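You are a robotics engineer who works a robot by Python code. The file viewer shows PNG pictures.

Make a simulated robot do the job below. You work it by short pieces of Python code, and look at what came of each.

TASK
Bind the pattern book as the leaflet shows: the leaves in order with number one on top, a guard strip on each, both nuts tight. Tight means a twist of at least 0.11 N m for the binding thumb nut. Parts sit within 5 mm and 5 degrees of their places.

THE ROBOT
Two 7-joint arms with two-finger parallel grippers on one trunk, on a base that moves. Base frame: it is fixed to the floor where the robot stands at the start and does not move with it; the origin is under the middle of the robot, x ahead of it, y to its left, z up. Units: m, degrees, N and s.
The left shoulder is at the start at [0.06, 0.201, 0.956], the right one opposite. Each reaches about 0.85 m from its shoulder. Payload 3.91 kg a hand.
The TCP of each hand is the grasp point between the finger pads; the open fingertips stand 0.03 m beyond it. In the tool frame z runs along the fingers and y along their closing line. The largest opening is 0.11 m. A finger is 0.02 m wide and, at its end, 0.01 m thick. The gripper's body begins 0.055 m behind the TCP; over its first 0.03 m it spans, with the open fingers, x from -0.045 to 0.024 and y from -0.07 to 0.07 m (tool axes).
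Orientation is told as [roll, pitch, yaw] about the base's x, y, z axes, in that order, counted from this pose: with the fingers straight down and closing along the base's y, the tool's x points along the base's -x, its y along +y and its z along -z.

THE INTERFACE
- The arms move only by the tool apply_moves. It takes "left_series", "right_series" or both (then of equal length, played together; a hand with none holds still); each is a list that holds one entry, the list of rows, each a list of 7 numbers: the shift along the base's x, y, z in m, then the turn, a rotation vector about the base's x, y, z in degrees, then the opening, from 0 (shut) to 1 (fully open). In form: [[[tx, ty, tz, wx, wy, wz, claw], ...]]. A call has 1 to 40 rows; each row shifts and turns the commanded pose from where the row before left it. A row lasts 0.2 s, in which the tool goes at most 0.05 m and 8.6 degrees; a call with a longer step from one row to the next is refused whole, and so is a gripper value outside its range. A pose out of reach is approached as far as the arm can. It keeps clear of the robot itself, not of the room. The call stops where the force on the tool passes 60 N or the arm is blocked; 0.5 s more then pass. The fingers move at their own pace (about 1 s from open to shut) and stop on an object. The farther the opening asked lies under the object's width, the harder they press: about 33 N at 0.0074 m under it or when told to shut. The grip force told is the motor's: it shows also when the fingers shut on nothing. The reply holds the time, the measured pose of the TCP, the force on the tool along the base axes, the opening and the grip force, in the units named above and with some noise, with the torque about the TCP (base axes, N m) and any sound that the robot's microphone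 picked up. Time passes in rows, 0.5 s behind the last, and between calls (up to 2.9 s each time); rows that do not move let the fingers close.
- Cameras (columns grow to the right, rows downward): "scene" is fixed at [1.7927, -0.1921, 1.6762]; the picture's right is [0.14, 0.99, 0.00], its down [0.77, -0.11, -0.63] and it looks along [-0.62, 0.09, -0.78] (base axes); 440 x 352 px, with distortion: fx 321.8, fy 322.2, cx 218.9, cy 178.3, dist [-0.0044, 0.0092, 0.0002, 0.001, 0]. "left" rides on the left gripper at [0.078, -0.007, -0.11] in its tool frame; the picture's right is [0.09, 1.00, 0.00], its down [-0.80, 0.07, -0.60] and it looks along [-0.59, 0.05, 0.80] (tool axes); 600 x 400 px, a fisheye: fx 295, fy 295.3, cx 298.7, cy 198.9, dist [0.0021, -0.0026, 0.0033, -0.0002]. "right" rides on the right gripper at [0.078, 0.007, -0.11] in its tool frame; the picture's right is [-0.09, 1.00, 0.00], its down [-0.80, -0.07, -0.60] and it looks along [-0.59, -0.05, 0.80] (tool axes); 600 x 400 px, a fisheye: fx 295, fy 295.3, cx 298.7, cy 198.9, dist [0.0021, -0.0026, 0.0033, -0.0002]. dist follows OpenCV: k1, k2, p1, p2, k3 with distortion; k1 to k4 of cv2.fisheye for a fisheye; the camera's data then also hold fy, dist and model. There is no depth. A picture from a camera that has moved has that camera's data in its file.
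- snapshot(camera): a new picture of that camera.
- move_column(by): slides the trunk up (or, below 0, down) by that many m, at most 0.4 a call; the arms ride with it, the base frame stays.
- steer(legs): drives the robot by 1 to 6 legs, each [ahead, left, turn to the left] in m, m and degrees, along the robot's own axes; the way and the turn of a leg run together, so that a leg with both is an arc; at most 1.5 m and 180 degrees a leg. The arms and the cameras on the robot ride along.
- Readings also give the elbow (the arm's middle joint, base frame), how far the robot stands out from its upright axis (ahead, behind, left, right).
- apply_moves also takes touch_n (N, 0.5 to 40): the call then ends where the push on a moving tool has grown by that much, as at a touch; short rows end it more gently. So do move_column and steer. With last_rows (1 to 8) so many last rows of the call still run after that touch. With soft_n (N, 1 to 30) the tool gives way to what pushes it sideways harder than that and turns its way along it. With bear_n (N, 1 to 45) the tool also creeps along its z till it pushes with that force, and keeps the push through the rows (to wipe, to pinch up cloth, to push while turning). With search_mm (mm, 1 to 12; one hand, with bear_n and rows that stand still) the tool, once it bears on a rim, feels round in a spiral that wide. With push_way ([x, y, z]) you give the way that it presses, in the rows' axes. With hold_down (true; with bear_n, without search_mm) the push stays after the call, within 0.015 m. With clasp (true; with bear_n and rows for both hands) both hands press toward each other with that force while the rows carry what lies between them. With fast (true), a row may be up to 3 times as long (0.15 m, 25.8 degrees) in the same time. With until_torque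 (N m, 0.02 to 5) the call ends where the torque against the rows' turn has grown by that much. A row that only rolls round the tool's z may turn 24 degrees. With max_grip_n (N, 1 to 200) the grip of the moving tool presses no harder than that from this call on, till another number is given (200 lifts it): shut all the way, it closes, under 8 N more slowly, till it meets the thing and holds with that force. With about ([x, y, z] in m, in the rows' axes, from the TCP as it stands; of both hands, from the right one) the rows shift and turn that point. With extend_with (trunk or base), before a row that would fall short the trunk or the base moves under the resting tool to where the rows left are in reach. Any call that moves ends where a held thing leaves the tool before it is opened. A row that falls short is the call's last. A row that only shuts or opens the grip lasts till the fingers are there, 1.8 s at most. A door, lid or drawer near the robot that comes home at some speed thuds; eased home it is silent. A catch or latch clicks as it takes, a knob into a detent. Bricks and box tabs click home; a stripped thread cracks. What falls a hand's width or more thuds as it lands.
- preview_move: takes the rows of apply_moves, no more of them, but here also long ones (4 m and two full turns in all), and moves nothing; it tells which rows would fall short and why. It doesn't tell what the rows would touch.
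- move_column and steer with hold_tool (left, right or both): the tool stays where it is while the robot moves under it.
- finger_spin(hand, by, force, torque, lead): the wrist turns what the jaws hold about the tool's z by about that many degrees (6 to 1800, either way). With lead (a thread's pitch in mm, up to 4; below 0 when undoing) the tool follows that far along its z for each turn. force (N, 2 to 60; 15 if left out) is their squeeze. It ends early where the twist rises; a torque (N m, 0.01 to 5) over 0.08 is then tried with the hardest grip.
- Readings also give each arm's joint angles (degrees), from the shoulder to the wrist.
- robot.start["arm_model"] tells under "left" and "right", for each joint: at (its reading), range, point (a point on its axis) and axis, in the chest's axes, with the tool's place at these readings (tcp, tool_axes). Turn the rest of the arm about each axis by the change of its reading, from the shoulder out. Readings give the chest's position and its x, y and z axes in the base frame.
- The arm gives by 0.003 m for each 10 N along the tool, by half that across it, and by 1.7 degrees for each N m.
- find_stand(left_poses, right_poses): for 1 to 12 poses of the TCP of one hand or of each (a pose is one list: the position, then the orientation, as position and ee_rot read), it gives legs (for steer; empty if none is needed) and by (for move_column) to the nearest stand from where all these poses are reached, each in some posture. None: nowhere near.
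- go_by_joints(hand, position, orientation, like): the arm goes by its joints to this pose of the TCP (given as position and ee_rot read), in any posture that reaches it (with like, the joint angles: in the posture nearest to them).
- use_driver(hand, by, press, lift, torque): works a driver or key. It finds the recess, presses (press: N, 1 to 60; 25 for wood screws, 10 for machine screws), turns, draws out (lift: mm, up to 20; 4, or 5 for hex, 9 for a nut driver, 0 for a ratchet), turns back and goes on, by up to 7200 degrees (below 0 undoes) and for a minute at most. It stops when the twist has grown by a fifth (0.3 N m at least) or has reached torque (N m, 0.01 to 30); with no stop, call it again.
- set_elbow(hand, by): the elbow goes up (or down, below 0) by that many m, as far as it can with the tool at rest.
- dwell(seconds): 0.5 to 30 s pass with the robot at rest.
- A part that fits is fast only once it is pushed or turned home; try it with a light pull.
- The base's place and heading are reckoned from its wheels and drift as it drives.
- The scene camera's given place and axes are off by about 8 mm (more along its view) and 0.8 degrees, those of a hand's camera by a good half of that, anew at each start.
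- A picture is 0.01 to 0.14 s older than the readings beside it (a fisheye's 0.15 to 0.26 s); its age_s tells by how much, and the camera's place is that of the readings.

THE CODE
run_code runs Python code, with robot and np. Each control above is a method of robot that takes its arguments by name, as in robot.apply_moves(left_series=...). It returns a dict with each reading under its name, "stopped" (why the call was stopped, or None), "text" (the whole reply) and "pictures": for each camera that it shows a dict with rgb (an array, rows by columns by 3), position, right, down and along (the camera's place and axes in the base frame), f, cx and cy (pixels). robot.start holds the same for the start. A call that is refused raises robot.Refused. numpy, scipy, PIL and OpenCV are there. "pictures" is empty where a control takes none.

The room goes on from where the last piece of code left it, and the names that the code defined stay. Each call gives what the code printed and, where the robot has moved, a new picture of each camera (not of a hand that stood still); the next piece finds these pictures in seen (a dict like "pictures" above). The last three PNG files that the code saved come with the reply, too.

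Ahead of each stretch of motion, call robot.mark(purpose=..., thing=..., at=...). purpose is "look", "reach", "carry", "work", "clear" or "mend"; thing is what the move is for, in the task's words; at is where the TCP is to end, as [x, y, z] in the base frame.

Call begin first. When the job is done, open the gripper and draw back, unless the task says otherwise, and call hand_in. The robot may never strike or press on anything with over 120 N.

Request:
begin()

```text
The code runs in /workdir/runs/start0.
time_s: 0.0
left_position: [0.4585, 0.2062, 1.0429]
left_ee_rot: [0.0, 0.1, -0.1]
left_contact_force: [0.2, 0.4, 0.8]
left_wrist_torque: [-0.03, -0.03, 0.0]
left_opening: 0.11
left_grasp_force: 0.2
left_joint angles: [-13.9, 17.1, -0.5, 81.3, -19.4, 86.6, 15.4]
left_elbow: [0.1547, 0.2873, 1.2662]
right_position: [0.4092, -0.1766, 1.0822]
right_ee_rot: [-0.1, 0.2, 0.0]
right_contact_force: [0.0, 0.3, -0.3]
right_wrist_torque: [0.01, 0.01, -0.01]
right_opening: 0.1099
right_grasp_force: 0.0
right_joint angles: [-13.7, 10.9, 9.6, 84.6, -20.2, 92.7, 23.8]
right_elbow: [0.12, -0.3, 1.2737]
trunk travel left (down, up): [-0.4, 0.19]
robot x, y, heading: [-0.0002, -0.0013, 0.3]
stands out: [0.504, 0.287, 0.359, 0.375]
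chest position: [0.0014, 0.001, 0.956]
chest axes: [[1.0, 0.0, -0.0016], [0.0, 1.0, 0.0], [0.0016, 0.0, 1.0]]
at 0 s; pictures: scene, right, left
```

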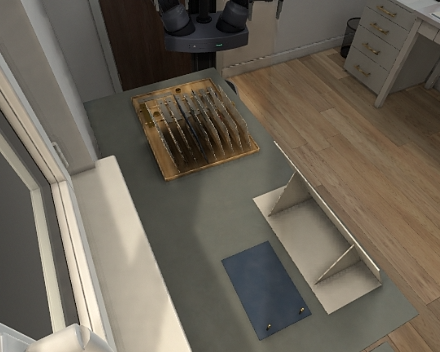

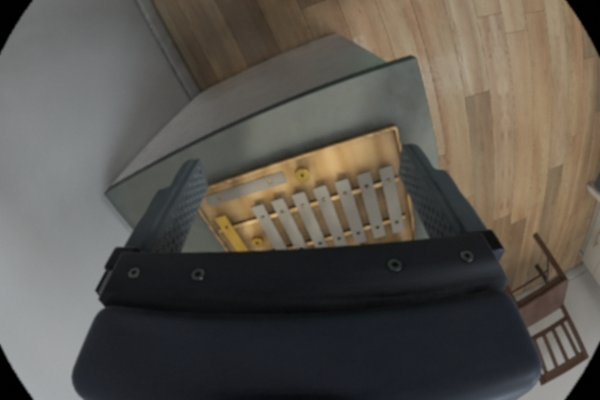

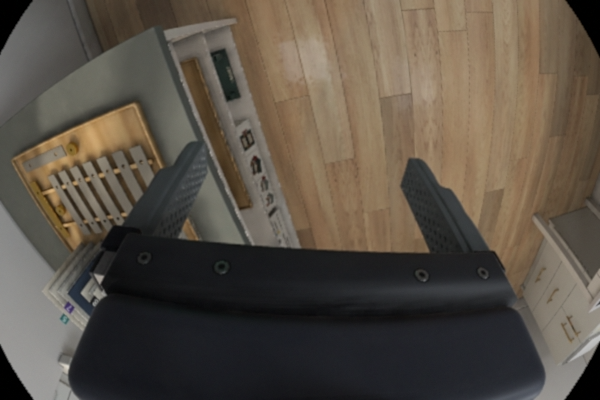

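```python
from PIL import Image
import cv2, json
print(robot.start.keys())
for k,p in robot.start['pictures'].items():
    print(k,{kk:(vv if kk!='rgb' else vv.shape) for kk,vv in p.items()})
def up(rgb,name,box=None,s=3):
    im=Image.fromarray(np.asarray(rgb).astype(np.uint8))
    if box: im=im.crop(box)
    im=im.resize((int(im.width*s),int(im.height*s)),Image.LANCZOS)
    im.save(name)
P=robot.start['pictures']
up(P['scene']['rgb'],'a.png',None,3)
up(P['right']['rgb'],'b.png',(150,80,450,280),4)
up(P['left']['rgb'],'c.png',(0,0,320,340),3.5)
print(robot.start['arm_model'])
```

```text
dict_keys(['stopped', 'text', 'time_s', 'left_position', 'left_ee_rot', 'left_contact_force', 'left_wrist_torque', 'left_opening', 'left_grasp_force', 'left_joint angles', 'left_elbow', 'right_position', 'right_ee_rot', 'right_contact_force', 'right_wrist_torque', 'right_opening', 'right_grasp_force', 'right_joint angles', 'right_elbow', 'trunk travel left (down, up)', 'robot x, y, heading', 'stands out', 'chest position', 'chest axes', 'pictures', 'arm_model'])
scene {'position': array([ 1.7927, -0.1921,  1.6762]), 'right': array([0.1444, 0.9895, 0.    ]), 'down': array([ 0.7721, -0.1127, -0.6254]), 'along': array([-0.6189,  0.0903, -0.7803]), 'f': 321.8, 'cx': 218.9, 'cy': 178.3, 'fy': 322.2, 'dist': array([-0.0044,  0.0092,  0.0002,  0.001 ,  0.    ]), 'model': 'radial', 'age_s': 0.028, 'rgb': (352, 440, 3)}
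right {'position': array([ 0.3326, -0.1682,  1.1917]), 'right': array([8.820e-02, 9.961e-01, 3.000e-04]), 'down': array([ 0.8012, -0.0712,  0.5942]), 'along': array([ 0.5919, -0.0522, -0.8044]), 'f': 295.0, 'cx': 298.7, 'cy': 198.9, 'fy': 295.3, 'dist': array([ 0.0021, -0.0026,  0.0033, -0.0002]), 'model': 'fisheye', 'age_s': 0.209, 'rgb': (400, 600, 3)}
left {'position': array([0.3808, 0.1996, 1.155 ]), 'right': array([-0.0869,  0.9962, -0.    ]), 'down': array([0.8018, 0.07  , 0.5934]), 'along': array([ 0.5911,  0.0515, -0.805 ]), 'f': 295.0, 'cx': 298.7, 'cy': 198.9, 'fy': 295.3, 'dist': array([ 0.0021, -0.0026,  0.0033, -0.0002]), 'model': 'fisheye', 'age_s': 0.191, 'rgb': (400, 600, 3)}
{'left': {'at': [-13.88, 17.06, -0.49, 81.31, -19.39, 86.63, 15.41], 'range': [[-129.0, 129.0], [-84.0, 118.0], [-147.0, 147.0], [2.0, 152.0], [-164.0, 164.0], [-115.0, 115.0], [-172.0, 172.0]], 'point': [[0.0587, 0.1462, -0.1509], [0.0585, 0.2014, 0.0003], [0.0872, 0.2279, 0.0939], [0.1543, 0.2898, 0.3122], [0.2504, 0.2633, 0.3065], [0.4546, 0.2071, 0.2945], [0.4547, 0.2071, 0.2245]], 'axis': [[-0.0015, 0.3429, 0.9394], [0.2405, 0.9119, -0.3325], [-0.2834, -0.2617, -0.9226], [0.2326, 0.9146, -0.3308], [-0.9625, 0.2652, 0.0567], [0.2657, 0.9641, 0.0006], [-0.0022, 0.0, 1.0]], 'slides': [False, False, False, False, False, False, False], 'tcp': [0.455, 0.2071, 0.0895], 'tool_axes': [[-1.0, 0.0, -0.0022], [0.0, 1.0, 0.0001], [0.0022, 0.0, -1.0]]}, 'right': {'at': [-13.69, 10.95, 9.62, 84.57, -20.21, 92.67, 23.76], 'range': [[-129.0, 129.0], [-84.0, 118.0], [-147.0, 147.0], [2.0, 152.0], [-164.0, 164.0], [-115.0, 115.0], [-172.0, 172.0]], 'point': [[0.0587, -0.1462, -0.1509], [0.0585, -0.2014, 0.0003], [0.077, -0.2313, 0.0954], [0.1203, -0.301, 0.3174], [0.2116, -0.2608, 0.3222], [0.4056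, -0.1755, 0.3325], [0.4058, -0.1755, 0.2625]], 'axis': [[0.0015, 0.3429, -0.9394], [-0.2372, 0.9127, 0.3328], [0.183, -0.2945, 0.938], [-0.3933, 0.8525, 0.3444], [0.9143, 0.4021, 0.0487], [-0.4025, 0.9154, -0.0008], [0.0022, 0.0001, -1.0]], 'slides': [False, False, False, False, False, False, False], 'tcp': [0.4061, -0.1755, 0.1275], 'tool_axes': [[-1.0, 0.0005, -0.0022], [0.0005, 1.0, 0.0001], [0.0022, 0.0001, -1.0]]}}
at 0 s; pictures: a.png, b.png, c.png
```

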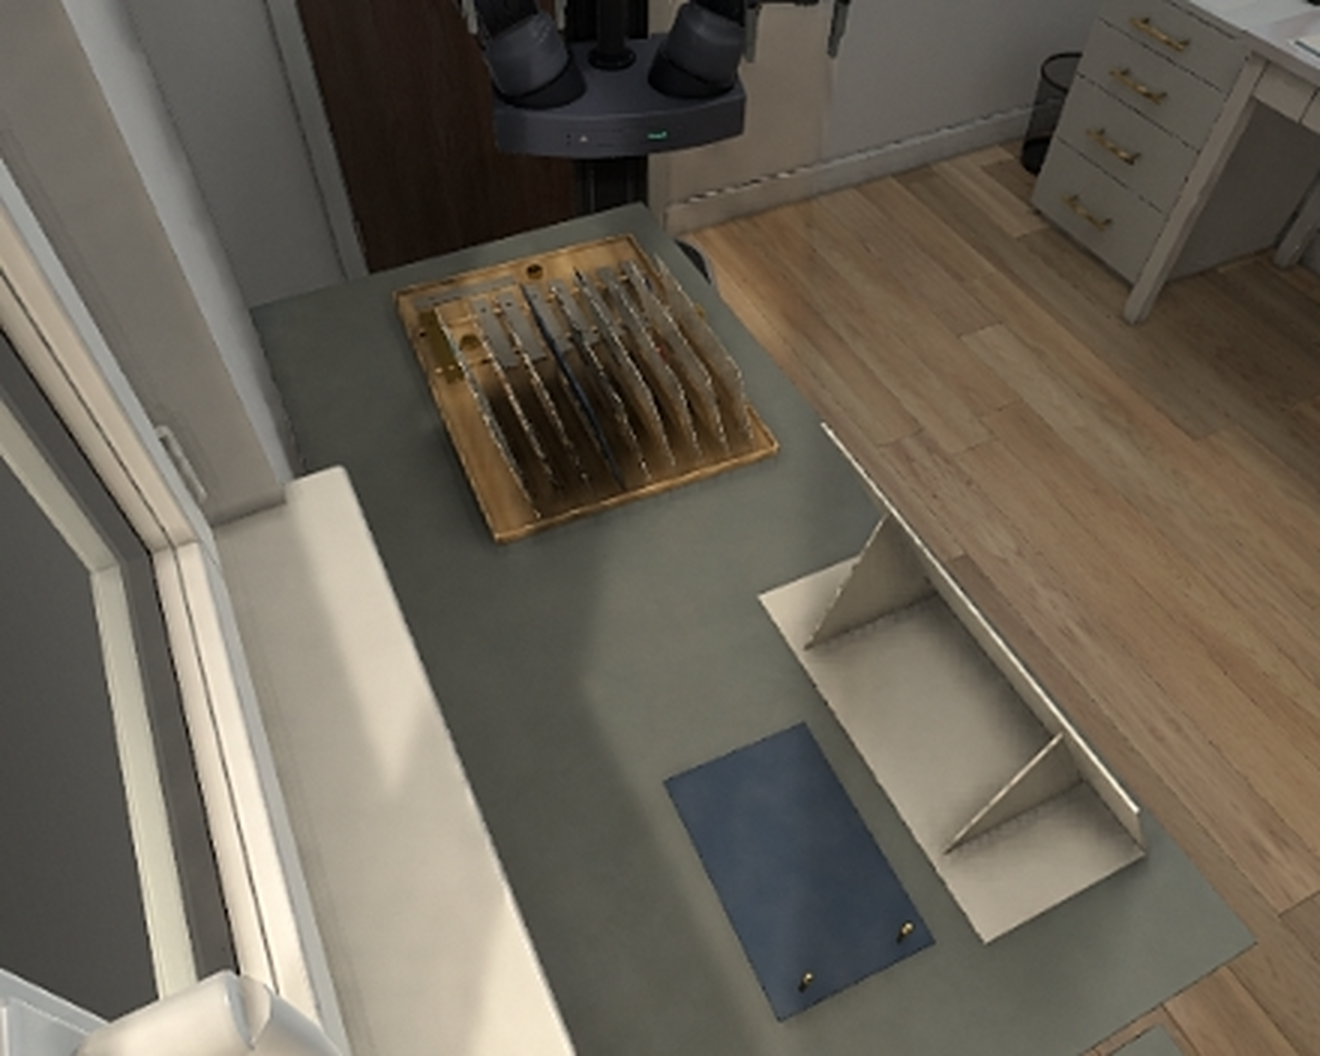

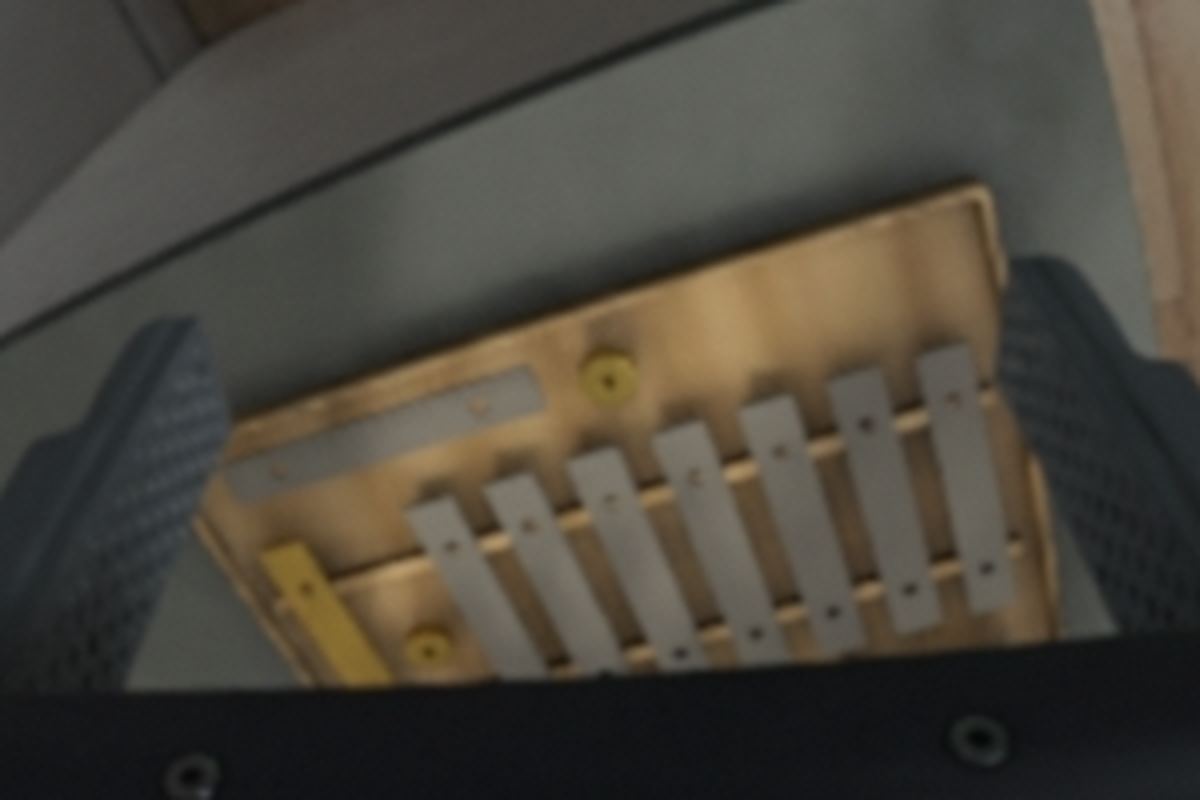

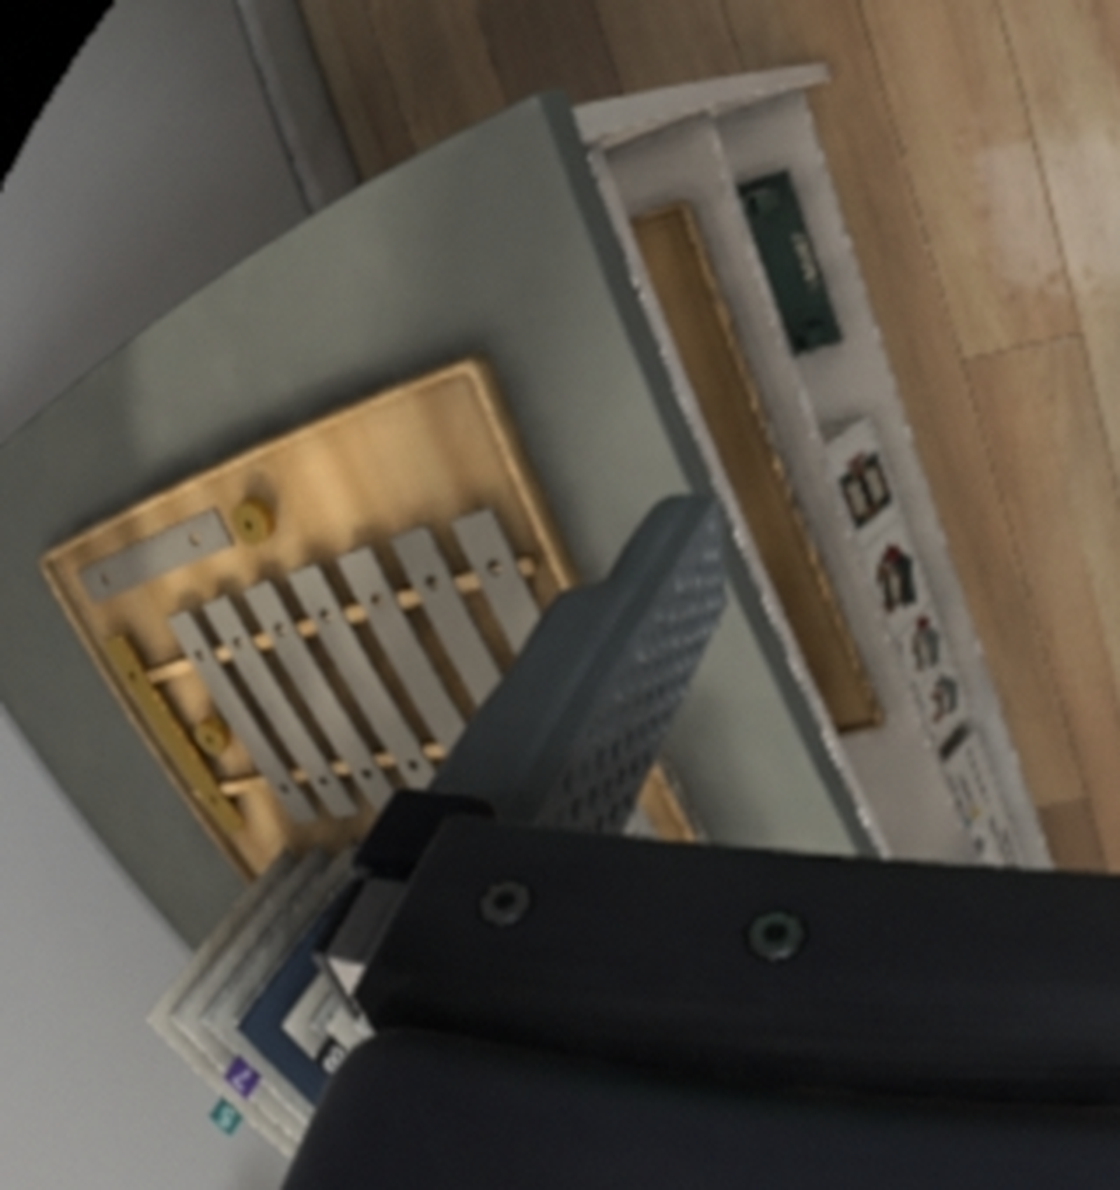

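```python
def ray(c,u,v):
    x=(u-c['cx'])/c['f']; y=(v-c['cy'])/c.get('fy',c['f'])
    d=np.array(c.get('dist',[0]*5),float)
    if c.get('model')=='fisheye':
        td=np.hypot(x,y); t=td
        for _ in range(20):
            t=td/(1+d[0]*t**2+d[1]*t**4+d[2]*t**6+d[3]*t**8)
        s=np.sin(t)/td if td>1e-9 else 1
        l=np.array([x*s,y*s,np.cos(t)])
    else:
        K=np.array([[c['f'],0,c['cx']],[0,c.get('fy',c['f']),c['cy']],[0,0,1]])
        q=cv2.undistortPoints(np.array([[[u,v]]],float),K,d)[0,0]
        l=np.array([q[0],q[1],1.0]); l/=np.linalg.norm(l)
    R=np.array([c['right'],c['down'],c['along']]).T
    w=R@l
    return np.array(c['position'],float), w/np.linalg.norm(w)
def proj(c,P):
    P=np.atleast_2d(np.array(P,float))
    R=np.array([c['right'],c['down'],c['along']])
    l=(P-np.array(c['position']))@R.T
    d=np.array(c['dist'],float)
    if c.get('model')=='fisheye':
        r=np.hypot(l[:,0],l[:,1]); t=np.arctan2(r,l[:,2])
        td=t*(1+d[0]*t**2+d[1]*t**4+d[2]*t**6+d[3]*t**8)
        x=l[:,0]/np.maximum(r,1e-12)*td; y=l[:,1]/np.maximum(r,1e-12)*td
    else:
        x=l[:,0]/l[:,2]; y=l[:,1]/l[:,2]; r2=x*x+y*y
        k=1+d[0]*r2+d[1]*r2**2+d[4]*r2**3
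        x,y=x*k+2*d[2]*x*y+d[3]*(r2+2*x*x), y*k+d[2]*(r2+2*y*y)+2*d[3]*x*y
    return np.stack([c['cx']+c['f']*x,c['cy']+c['fy']*y],1)
def onz(c,u,v,z):
    o,d=ray(c,u,v); return o+d*(z-o[2])/d[2]
def tri(obs):
    A=np.zeros((3,3)); b=np.zeros(3)
    for c,u,v in obs:
        o,d=ray(c,u,v); M=np.eye(3)-np.outer(d,d); A+=M; b+=M@o
    X=np.linalg.solve(A,b)
    err=[np.round(proj(c,X)[0]-[u,v],1) for c,u,v in obs]
    return np.round(X,4),err
np.set_printoptions(precision=4,suppress=True,linewidth=160)
S,Rr,L=P['scene'],P['right'],P['left']
def px(x,y,box=(0,0),s=3): return (box[0]+(x+0.5)/s-0.5, box[1]+(y+0.5)/s-0.5)
print('tray corner near-left',tri([(S,*px(634,235)),(Rr,*px(985,183,(150,80),4)),(L,*px(478,358,(0,0),3.5))]))
print('tray corner near-right',tri([(S,*px(393,294)),(L,*px(42,556,(0,0),3.5))]))
print('nut1',tri([(S,*px(535,270)),(Rr,*px(609,381,(150,80),4)),(L,*px(249,523,(0,0),3.5))]))
print('nut2',tri([(S,*px(470,342)),(Rr,*px(428,651,(150,80),4)),(L,*px(207,737,(0,0),3.5))]))
print('table corner',tri([(S,*px(641,202)),(Rr,414,56),(L,*px(540,95,(0,0),3.5))]))
up(S['rgb'],'a.png',(120,65,270,190),8)
up(S['rgb'],'b.png',(210,130,430,352),5)
```

```text
tray corner near-left (array([ 0.5012, -0.0327,  0.7902]), [array([1.8, 1.7]), array([ 2.6, -2. ]), array([-9. ,  0.4])])
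tray corner near-right (array([ 0.6003, -0.3976,  0.7869]), [array([2.9, 2.9]), array([-6.8,  0. ])])
nut1 (array([ 0.5766, -0.1863,  0.794 ]), [array([3., 2.]), array([-1., -1.]), array([-7.7,  0.3])])
nut2 (array([ 0.7229, -0.287 ,  0.7911]), [array([3.2, 1.9]), array([-1.6, -0.2]), array([-5.3,  0.3])])
table corner (array([ 0.3967, -0.0048,  0.7775]), [array([2.3, 2. ]), array([ 2.9, -2.2]), array([-11.9,  -0.5])])
at 0 s; pictures: a.png, b.png
```

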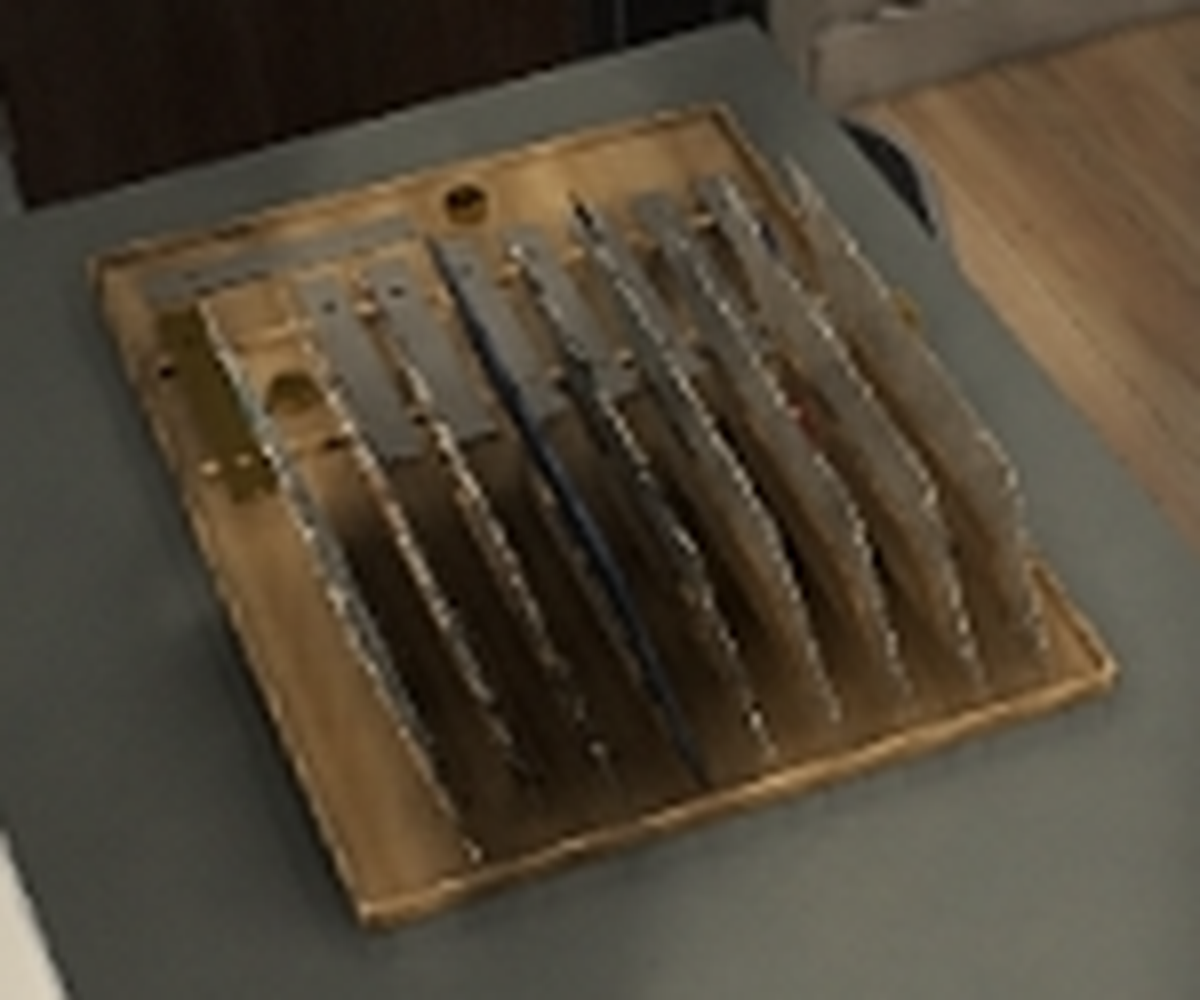

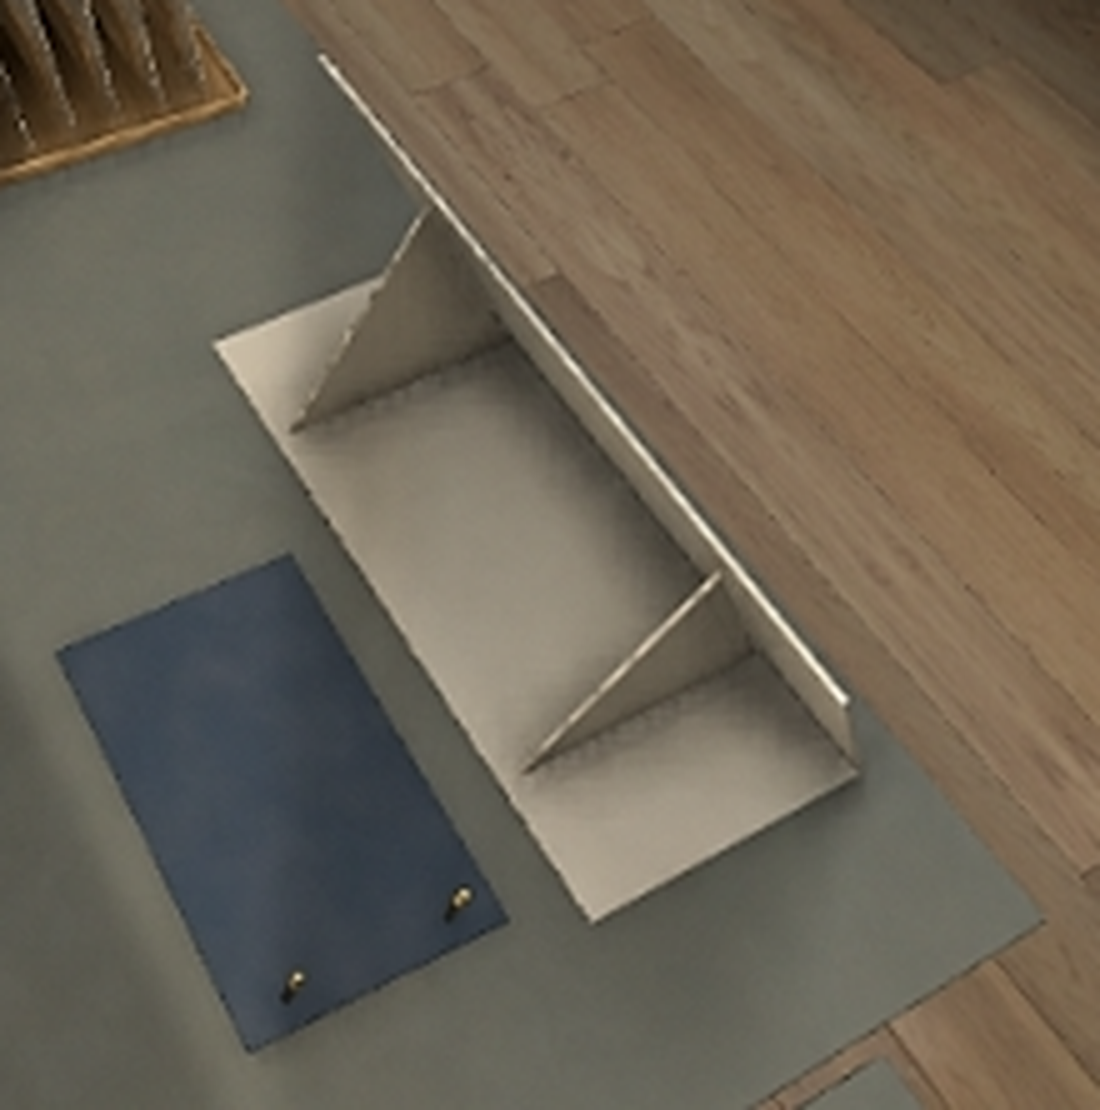

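```python
zt=0.77
def f(n,x,y,box,s,z=zt): print(n,np.round(onz(S,*px(x,y,box,s),z),3))
B=(210,130)
for n,x,y in [('board1',57,652),('board2',289,553),('board3',508,920),('board4',250,1053),('post1 base',284,999),('post2 base',449,917),('stand1',216,345),('stand2',594,923),('stand3',858,773),('desk corner far',1043,921)]:
    f(n,x,y,B,5)
for z in (0.9,0.95,1.0):
    f('stand top a',322,58,B,5,z); f('stand top b',848,703,B,5,z)
for n,x,y in [('desk near-left',641,202),('desk near-right',251,305),('desk wall',575,1050),('desk edge',1080,1035),('tray far-r',497,541),('tray far-l',778,450)]:
    f(n,x,y,(0,0),3)
for n,x,y in [('desk2 leg',1133,322),('desk2 drawers',1033,205),('bin',1030,170),('leg2',1285,265),('wall',690,228),('wall',1020,143)]:
    f(n,x,y,(0,0),3,0)
up(L['rgb'],'a.png',None,2.2); up(Rr['rgb'],'b.png',None,2.2)
```

```text
board1 [ 1.385 -0.126  0.77 ]
board2 [1.341 0.027 0.77 ]
board3 [1.572 0.092 0.77 ]
board4 [ 1.617 -0.061  0.77 ]
post1 base [ 1.594 -0.037  0.77 ]
post2 base [1.566 0.061 0.77 ]
stand1 [1.179 0.015 0.77 ]
stand2 [1.581 0.137 0.77 ]
stand3 [1.524 0.315 0.77 ]
desk corner far [1.614 0.376 0.77 ]
stand top a [1.044 0.107 0.9  ]
stand top b [1.528 0.254 0.9  ]
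stand top a [1.092 0.087 0.95 ]
stand top b [1.545 0.225 0.95 ]
stand top a [1.141 0.068 1.   ]
stand top b [1.562 0.196 1.   ]
desk near-left [ 0.366 -0.012  0.77 ]
desk near-right [ 0.55  -0.624  0.77 ]
desk wall [ 1.613 -0.237  0.77 ]
desk edge [1.663 0.189 0.77 ]
tray far-r [ 1.054 -0.279  0.77 ]
tray far-l [0.956 0.087 0.77 ]
desk2 leg [-0.084  1.38   0.   ]
desk2 drawers [-0.656  1.327  0.   ]
bin [-0.846  1.394  0.   ]
leg2 [-0.261  1.923  0.   ]
wall [-0.689  0.267  0.   ]
wall [-1.007  1.424  0.   ]
at 0 s; pictures: a.png, b.png
```

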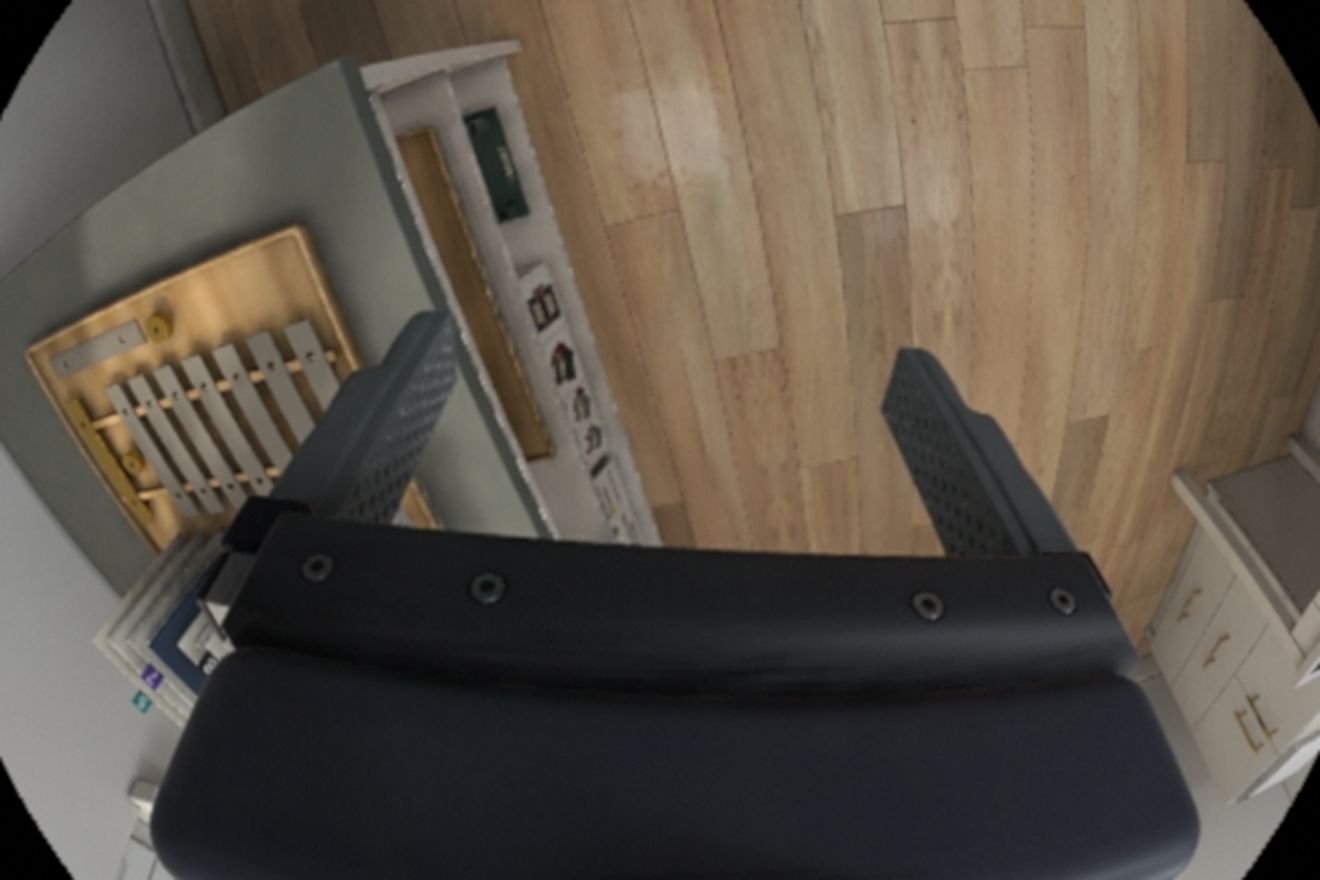

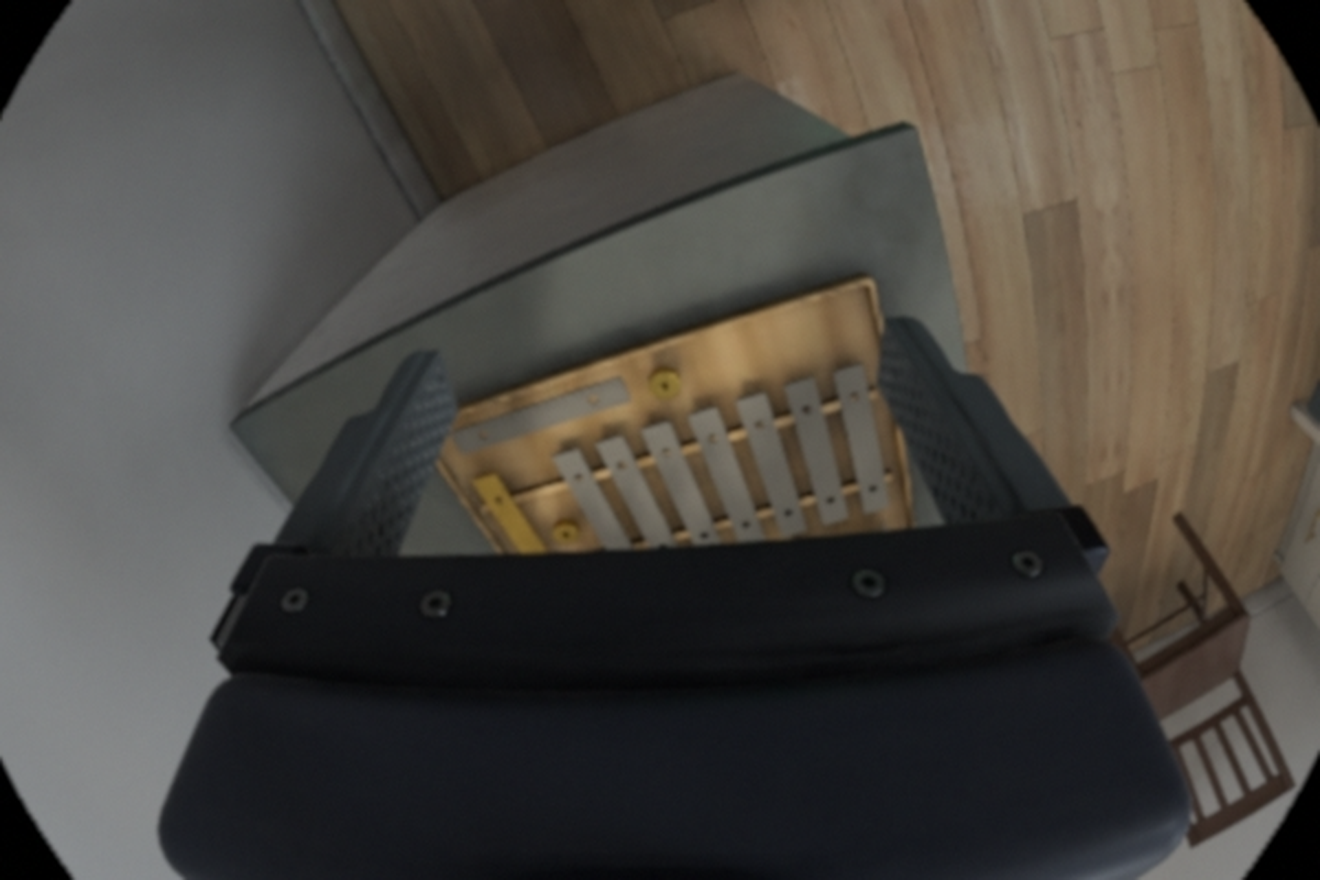

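```python
th=np.radians(17.0); U=np.array([np.cos(th),np.sin(th),0]); V=np.array([-np.sin(th),np.cos(th),0]); Z=np.array([0,0,1.])
O=np.array([0.38,-0.005,0])
def D(p): p=np.array(p)-O; return np.array([p@U,p@V,p[2]])
def W(u,v,z): return O+u*U+v*V+z*Z
B2=(120,65)
print('rear leaf top near corner',*tri([(S,*px(205,305,B2,8)),(L,*px(148,1018,(0,0),3.5))]))
print('cover top near corner',*tri([(S,*px(430,238,B2,8)),(L,*px(240,1028,(0,0),3.5))]))
print('tab5',*tri([(S,*px(255,400,B2,8)),(L,*px(226,1117,(0,0),3.5))]))
for z in (0.9,0.93,0.96,1.0):
    print(z,D(onz(S,*px(205,305,B2,8),z)),D(onz(S,*px(335,600,B2,8),z)), D(onz(S,*px(790,160,B2,8),z)),D(onz(S,*px(1015,480,B2,8),z)))
print(D(onz(S,*px(478,860,B2,8),0.78)),D(onz(S,*px(1045,660,B2,8),0.78)))
for n,x,y in [('board1',57,652),('board2',289,553),('board3',508,920),('board4',250,1053),('post1 base',284,999),('post2 base',449,917),('stand1',216,345),('stand2',594,923),('stand3',858,773),('desk corner far',1043,921),('other',877,1058),('other',810,1108),('other',920,1108)]:
    print(n,D(onz(S,*px(x,y,B,5),0.77)))
for z in (0.95,1.0,1.03,1.06):
    print(z,D(onz(S,*px(322,58,B,5),z)),D(onz(S,*px(848,703,B,5),z)))
for z in (0.1,0.2,0.3):
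    print('base',onz(S,*px(715,275),z),onz(S,*px(680,241),z))
print('chair',D(onz(Rr,*px(1178,515,(0,0),2.2),0)),D(onz(Rr,*px(1297,410,(0,0),2.2),0)))
print('desk2',D(onz(L,*px(1175,482,(0,0),2.2),0)),D(onz(L,*px(1145,650,(0,0),2.2),0)))
print('desk foot',D(onz(L,*px(520,45,(0,0),2.2),0)),D(onz(Rr,*px(737,75,(0,0),2.2),0)))
print(D([0,0,0]))
```

```text
rear leaf top near corner [ 0.8304 -0.31    0.9305] [array([3.3, 3. ]), array([-6.4,  0.7])]
cover top near corner [ 0.7985 -0.206   0.9343] [array([3.2, 2.5]), array([-7. ,  0.3])]
tab5 [ 0.9119 -0.2864  0.9416] [array([3.6, 2.8]), array([-6.1,  0.5])]
0.9 [ 0.2801 -0.4225  0.9   ] [ 0.4962 -0.4314  0.9   ] [ 0.2952 -0.1214  0.9   ] [ 0.5539 -0.1324  0.9   ]
0.93 [ 0.3194 -0.429   0.93  ] [ 0.5272 -0.4376  0.93  ] [ 0.3339 -0.1396  0.93  ] [ 0.5826 -0.1501  0.93  ]
0.96 [ 0.3586 -0.4356  0.96  ] [ 0.5581 -0.4438  0.96  ] [ 0.3726 -0.1578  0.96  ] [ 0.6112 -0.1679  0.96  ]
1.0 [ 0.411  -0.4443  1.    ] [ 0.5993 -0.4521  1.    ] [ 0.4242 -0.1821  1.    ] [ 0.6495 -0.1916  1.    ]
[ 0.5593 -0.4024  0.78  ] [ 0.5587 -0.1094  0.78  ]
board1 [ 0.9258 -0.41    0.77  ]
board2 [ 0.9283 -0.2504  0.77  ]
board3 [ 1.1686 -0.2563  0.77  ]
board4 [ 1.1662 -0.4149  0.77  ]
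post1 base [ 1.1514 -0.3859  0.77  ]
post2 base [ 1.1538 -0.2842  0.77  ]
stand1 [ 0.77   -0.2144  0.77  ]
stand2 [ 1.1897 -0.2153  0.77  ]
stand3 [ 1.1872 -0.0283  0.77  ]
desk corner far [1.2915 0.004  0.77  ]
other [ 1.3051 -0.1252  0.77  ]
other [ 1.3083 -0.1723  0.77  ]
other [ 1.3317 -0.1222  0.77  ]
0.95 [ 0.7082 -0.1199  0.95  ] [ 1.1813 -0.1207  0.95  ]
1.0 [ 0.7487 -0.1524  1.    ] [ 1.1892 -0.1532  1.    ]
1.03 [ 0.773  -0.1719  1.03  ] [ 1.1939 -0.1726  1.03  ]
1.06 [ 0.7973 -0.1914  1.06  ] [ 1.1987 -0.1921  1.06  ]
base [-0.3181  0.2704  0.1   ] [-0.4837  0.2023  0.1   ]
base [-0.1842  0.241   0.2   ] [-0.3393  0.1773  0.2   ]
base [-0.0502  0.2117  0.3   ] [-0.1949  0.1522  0.3   ]
chair [1.6695 1.0153 0.    ] [1.4125 1.537  0.    ]
desk2 [1.3812 1.5187 0.    ] [2.3968 1.7873 0.    ]
desk foot [ 0.0367 -0.038   0.    ] [ 0.0422 -0.0466  0.    ]
[-0.3619  0.1159  0.    ]
at 0 s; pictures: none, as the robot has not moved
```

```python
from scipy.spatial.transform import Rotation as Rot, Slerp
R0=np.diag([-1.,1,-1])
RD=np.array([U,V,Z]).T   # desk->base
last=dict(robot.start)
def upd(r):
    global last
    for k,v in r.items():
        if k not in('pictures',): last[k]=v
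    return r
def eul2R(e): return Rot.from_euler('xyz',e,degrees=True).as_matrix()@R0
def R2eul(R): return Rot.from_matrix(R@R0).as_euler('xyz',degrees=True)
def pose(h): return np.array(last[h+'_position'],float), eul2R(last[h+'_ee_rot'])
def rot(axis,deg): a=np.array(axis,float); return Rot.from_rotvec(a/np.linalg.norm(a)*np.radians(deg)).as_matrix()
def leg_to(frm,to):
    x,y,h=frm; X,Y,H=to
    ph=np.radians(H-h); c,s=np.cos(np.radians(h)),np.sin(np.radians(h))
    d=np.array([c*(X-x)+s*(Y-y),-s*(X-x)+c*(Y-y)])
    M=np.eye(2) if abs(ph)<1e-6 else np.array([[np.sin(ph),-(1-np.cos(ph))],[1-np.cos(ph),np.sin(ph)]])/ph
    a=np.linalg.solve(M,d); return [float(a[0]),float(a[1]),float(H-h)]
b0=last['robot x, y, heading']; b1=[0.03,0.33,0.0]; t=W(0.76,0.56,0); b2=[t[0],t[1],-73.0]
legs=[leg_to(b0,b1),leg_to(b1,b2)]; print(legs)
robot.mark(purpose='look',thing='leaflet',at=list(map(float,W(0.97,0.10,1.04))))
r=upd(robot.steer(legs=legs)); print(r['text']); print(b2)
```

```text
[[0.031067272375898423, 0.33122017968640527, -0.3], [0.5167718680986754, 0.9456008981649984, -73.0]]
time_s: 7.4
left_position: [1.2736, 0.3756, 1.0431]
left_ee_rot: [0.1, 0.1, -72.5]
left_contact_force: [-0.7, -0.3, 0.2]
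left_wrist_torque: [0.01, -0.03, 0.0]
left_opening: 0.11
left_grasp_force: 0.1
left_joint angles: [-13.9, 17.1, -0.5, 81.3, -19.4, 86.7, 15.4]
left_elbow: [1.2606, 0.6886, 1.2694]
right_position: [0.8941, 0.3071, 1.082]
right_ee_rot: [0.0, 0.1, -72.5]
right_contact_force: [0.3, 0.1, -1.4]
right_wrist_torque: [-0.02, -0.01, -0.03]
right_opening: 0.1099
right_grasp_force: 0.0
right_joint angles: [-13.7, 10.9, 9.6, 84.6, -20.2, 92.7, 23.8]
right_elbow: [0.6874, 0.5451, 1.2717]
trunk travel left (down, up): [-0.4, 0.19]
robot x, y, heading: [0.9378, 0.7488, -72.2]
stands out: [0.504, 0.287, 0.359, 0.375]
chest position: [0.9394, 0.749, 0.9561]
chest axes: [[0.3006, -0.9537, -0.0015], [0.9537, 0.3006, 0.0002], [0.0003, -0.0015, 1.0]]
cut short: leg 2
[np.float64(0.9430634598871743), np.float64(0.7527331589285798), -73.0]
at 7 s; pictures: scene, right, left
```

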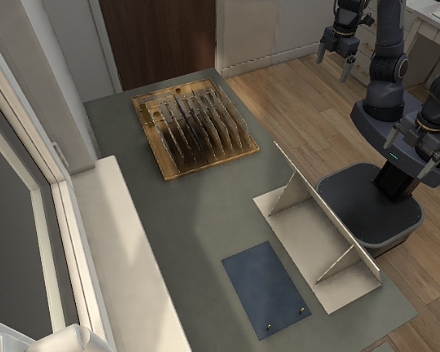

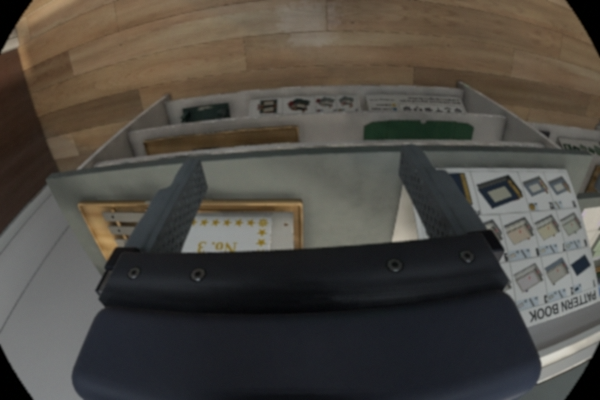

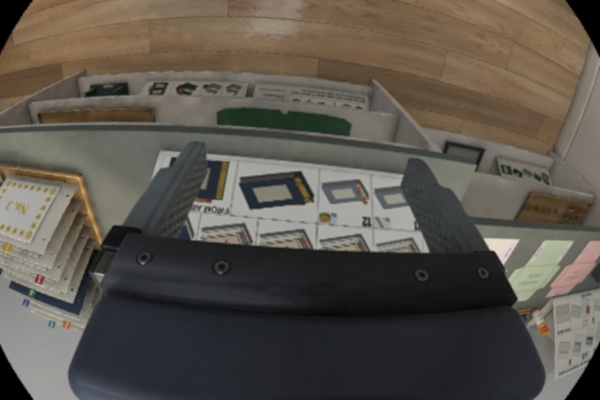

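```python
def rows_for(h,wps,step=0.04,rstep=7.5,start=None):
    """wps: list of (p,R,open[,nrows]); returns absolute pose list"""
    p0,Rr0=pose(h) if start is None else start[:2]
    o0=grip[h]
    out=[]
    for w in wps:
        p,R,o=w[:3]; p=np.array(p,float)
        rv=Rot.from_matrix(R@Rr0.T).as_rotvec()
        n=w[3] if len(w)>3 and w[3] else max(1,int(np.ceil(max(np.linalg.norm(p-p0)/step,np.degrees(np.linalg.norm(rv))/rstep))))
        for i in range(n):
            out.append([*((p-p0)/n),*np.degrees(rv/n),o])
        p0,Rr0=p,R
    return [[float(x) for x in r] for r in out]
grip={'left':1.0,'right':1.0}
def pad(rows,n,h):
    o=rows[-1][6] if rows else grip[h]
    return rows+[[0,0,0,0,0,0,o]]*(n-len(rows))
def brief(r,hands=('left','right')):
    print('t',r.get('time_s'),'stopped:',r.get('stopped'))
    for h in hands:
        print(' ',h,'D',D(last[h+'_position']),'rot',last[h+'_ee_rot'],'F',last[h+'_contact_force'],'T',last[h+'_wrist_torque'],'open',last[h+'_opening'],'grip',last[h+'_grasp_force'],'\n     q',last[h+'_joint angles'],'elbow',D(last[h+'_elbow']))
    known=('time_s','left_','right_','trunk','robot x','stands','chest')
    for l in r['text'].split('\n'):
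        if not l.startswith(known): print('  >',l)
def play(left=None,right=None,quiet=False,**kw):
    n=max(len(left or []),len(right or []))
    a={}
    if left is not None: a['left_series']=[pad(left,n,'left')]
    if right is not None: a['right_series']=[pad(right,n,'right')]
    r=upd(robot.apply_moves(**a,**kw))
    if left is not None: grip['left']=left[-1][6]
    if right is not None: grip['right']=right[-1][6]
    if not quiet: brief(r,[h for h,x in(('left',left),('right',right)) if x is not None])
    return r
def Rzx(z,x):
    """tool rotation from tool z and approximate tool x, both in desk axes"""
    z=np.array(z,float); z/=np.linalg.norm(z); x=np.array(x,float); x-=z*(x@z); x/=np.linalg.norm(x)
    return RD@np.array([x,np.cross(z,x),z]).T
def fwd(p): a=np.radians(p); return Rzx([0,-np.sin(a),-np.cos(a)],[0,1,0.001] if p<80 else [0,0,-1])
pl=W(0.98,0.04,1.05); pr=W(0.47,0.06,1.11)
robot.mark(purpose='look',thing='leaflet and leaf tabs',at=list(map(float,pl)))
r=play(left=rows_for('left',[(pl,fwd(32),1,5)]),right=rows_for('right',[(pr,fwd(36),1,5)]))
def rot180(c,name,box=None,s=3):
    im=np.ascontiguousarray(np.asarray(c['rgb'])[::-1,::-1]); up(im,name,box,s)
cl=robot.snapshot(camera='left'); print(cl.keys(), cl['pictures'].keys())
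def snap(cam): 
    return robot.snapshot(camera=cam)['pictures'][cam]
cl=snap('left'); cr=snap('right')
rot180(cl,'a.png',(100,130,500,400),3.5); rot180(cr,'b.png',(150,130,450,400),4)
```

```text
t 9.6 stopped: None
  left D [0.9801 0.0397 1.0507] rot [-0.4, -32.0, -72.8] F [-0.7, 0.5, -0.3] T [-0.03, 0.0, 0.0] open 0.11 grip 0.1 
     q [-13.0, 9.3, -1.6, 94.1, -29.3, 50.4, 18.9] elbow [1.061  0.4489 1.2755]
  right D [0.472  0.0603 1.1114] rot [-0.3, -35.9, -72.8] F [0.1, -0.3, 0.4] T [-0.01, 0.0, -0.02] open 0.1099 grip 0.0 
     q [-3.3, 0.6, 2.2, 90.7, -24.6, 54.9, 7.4] elbow [0.4389 0.4919 1.2719]
  > left joints allow a turn about the tool's z of: [190.0, -160.0]
  > right joints allow a turn about the tool's z of: [160.0, -180.0]
dict_keys(['stopped', 'text', 'taken', 'pictures']) dict_keys(['left'])
at 10 s; pictures: scene, right, left, a.png, b.png
```

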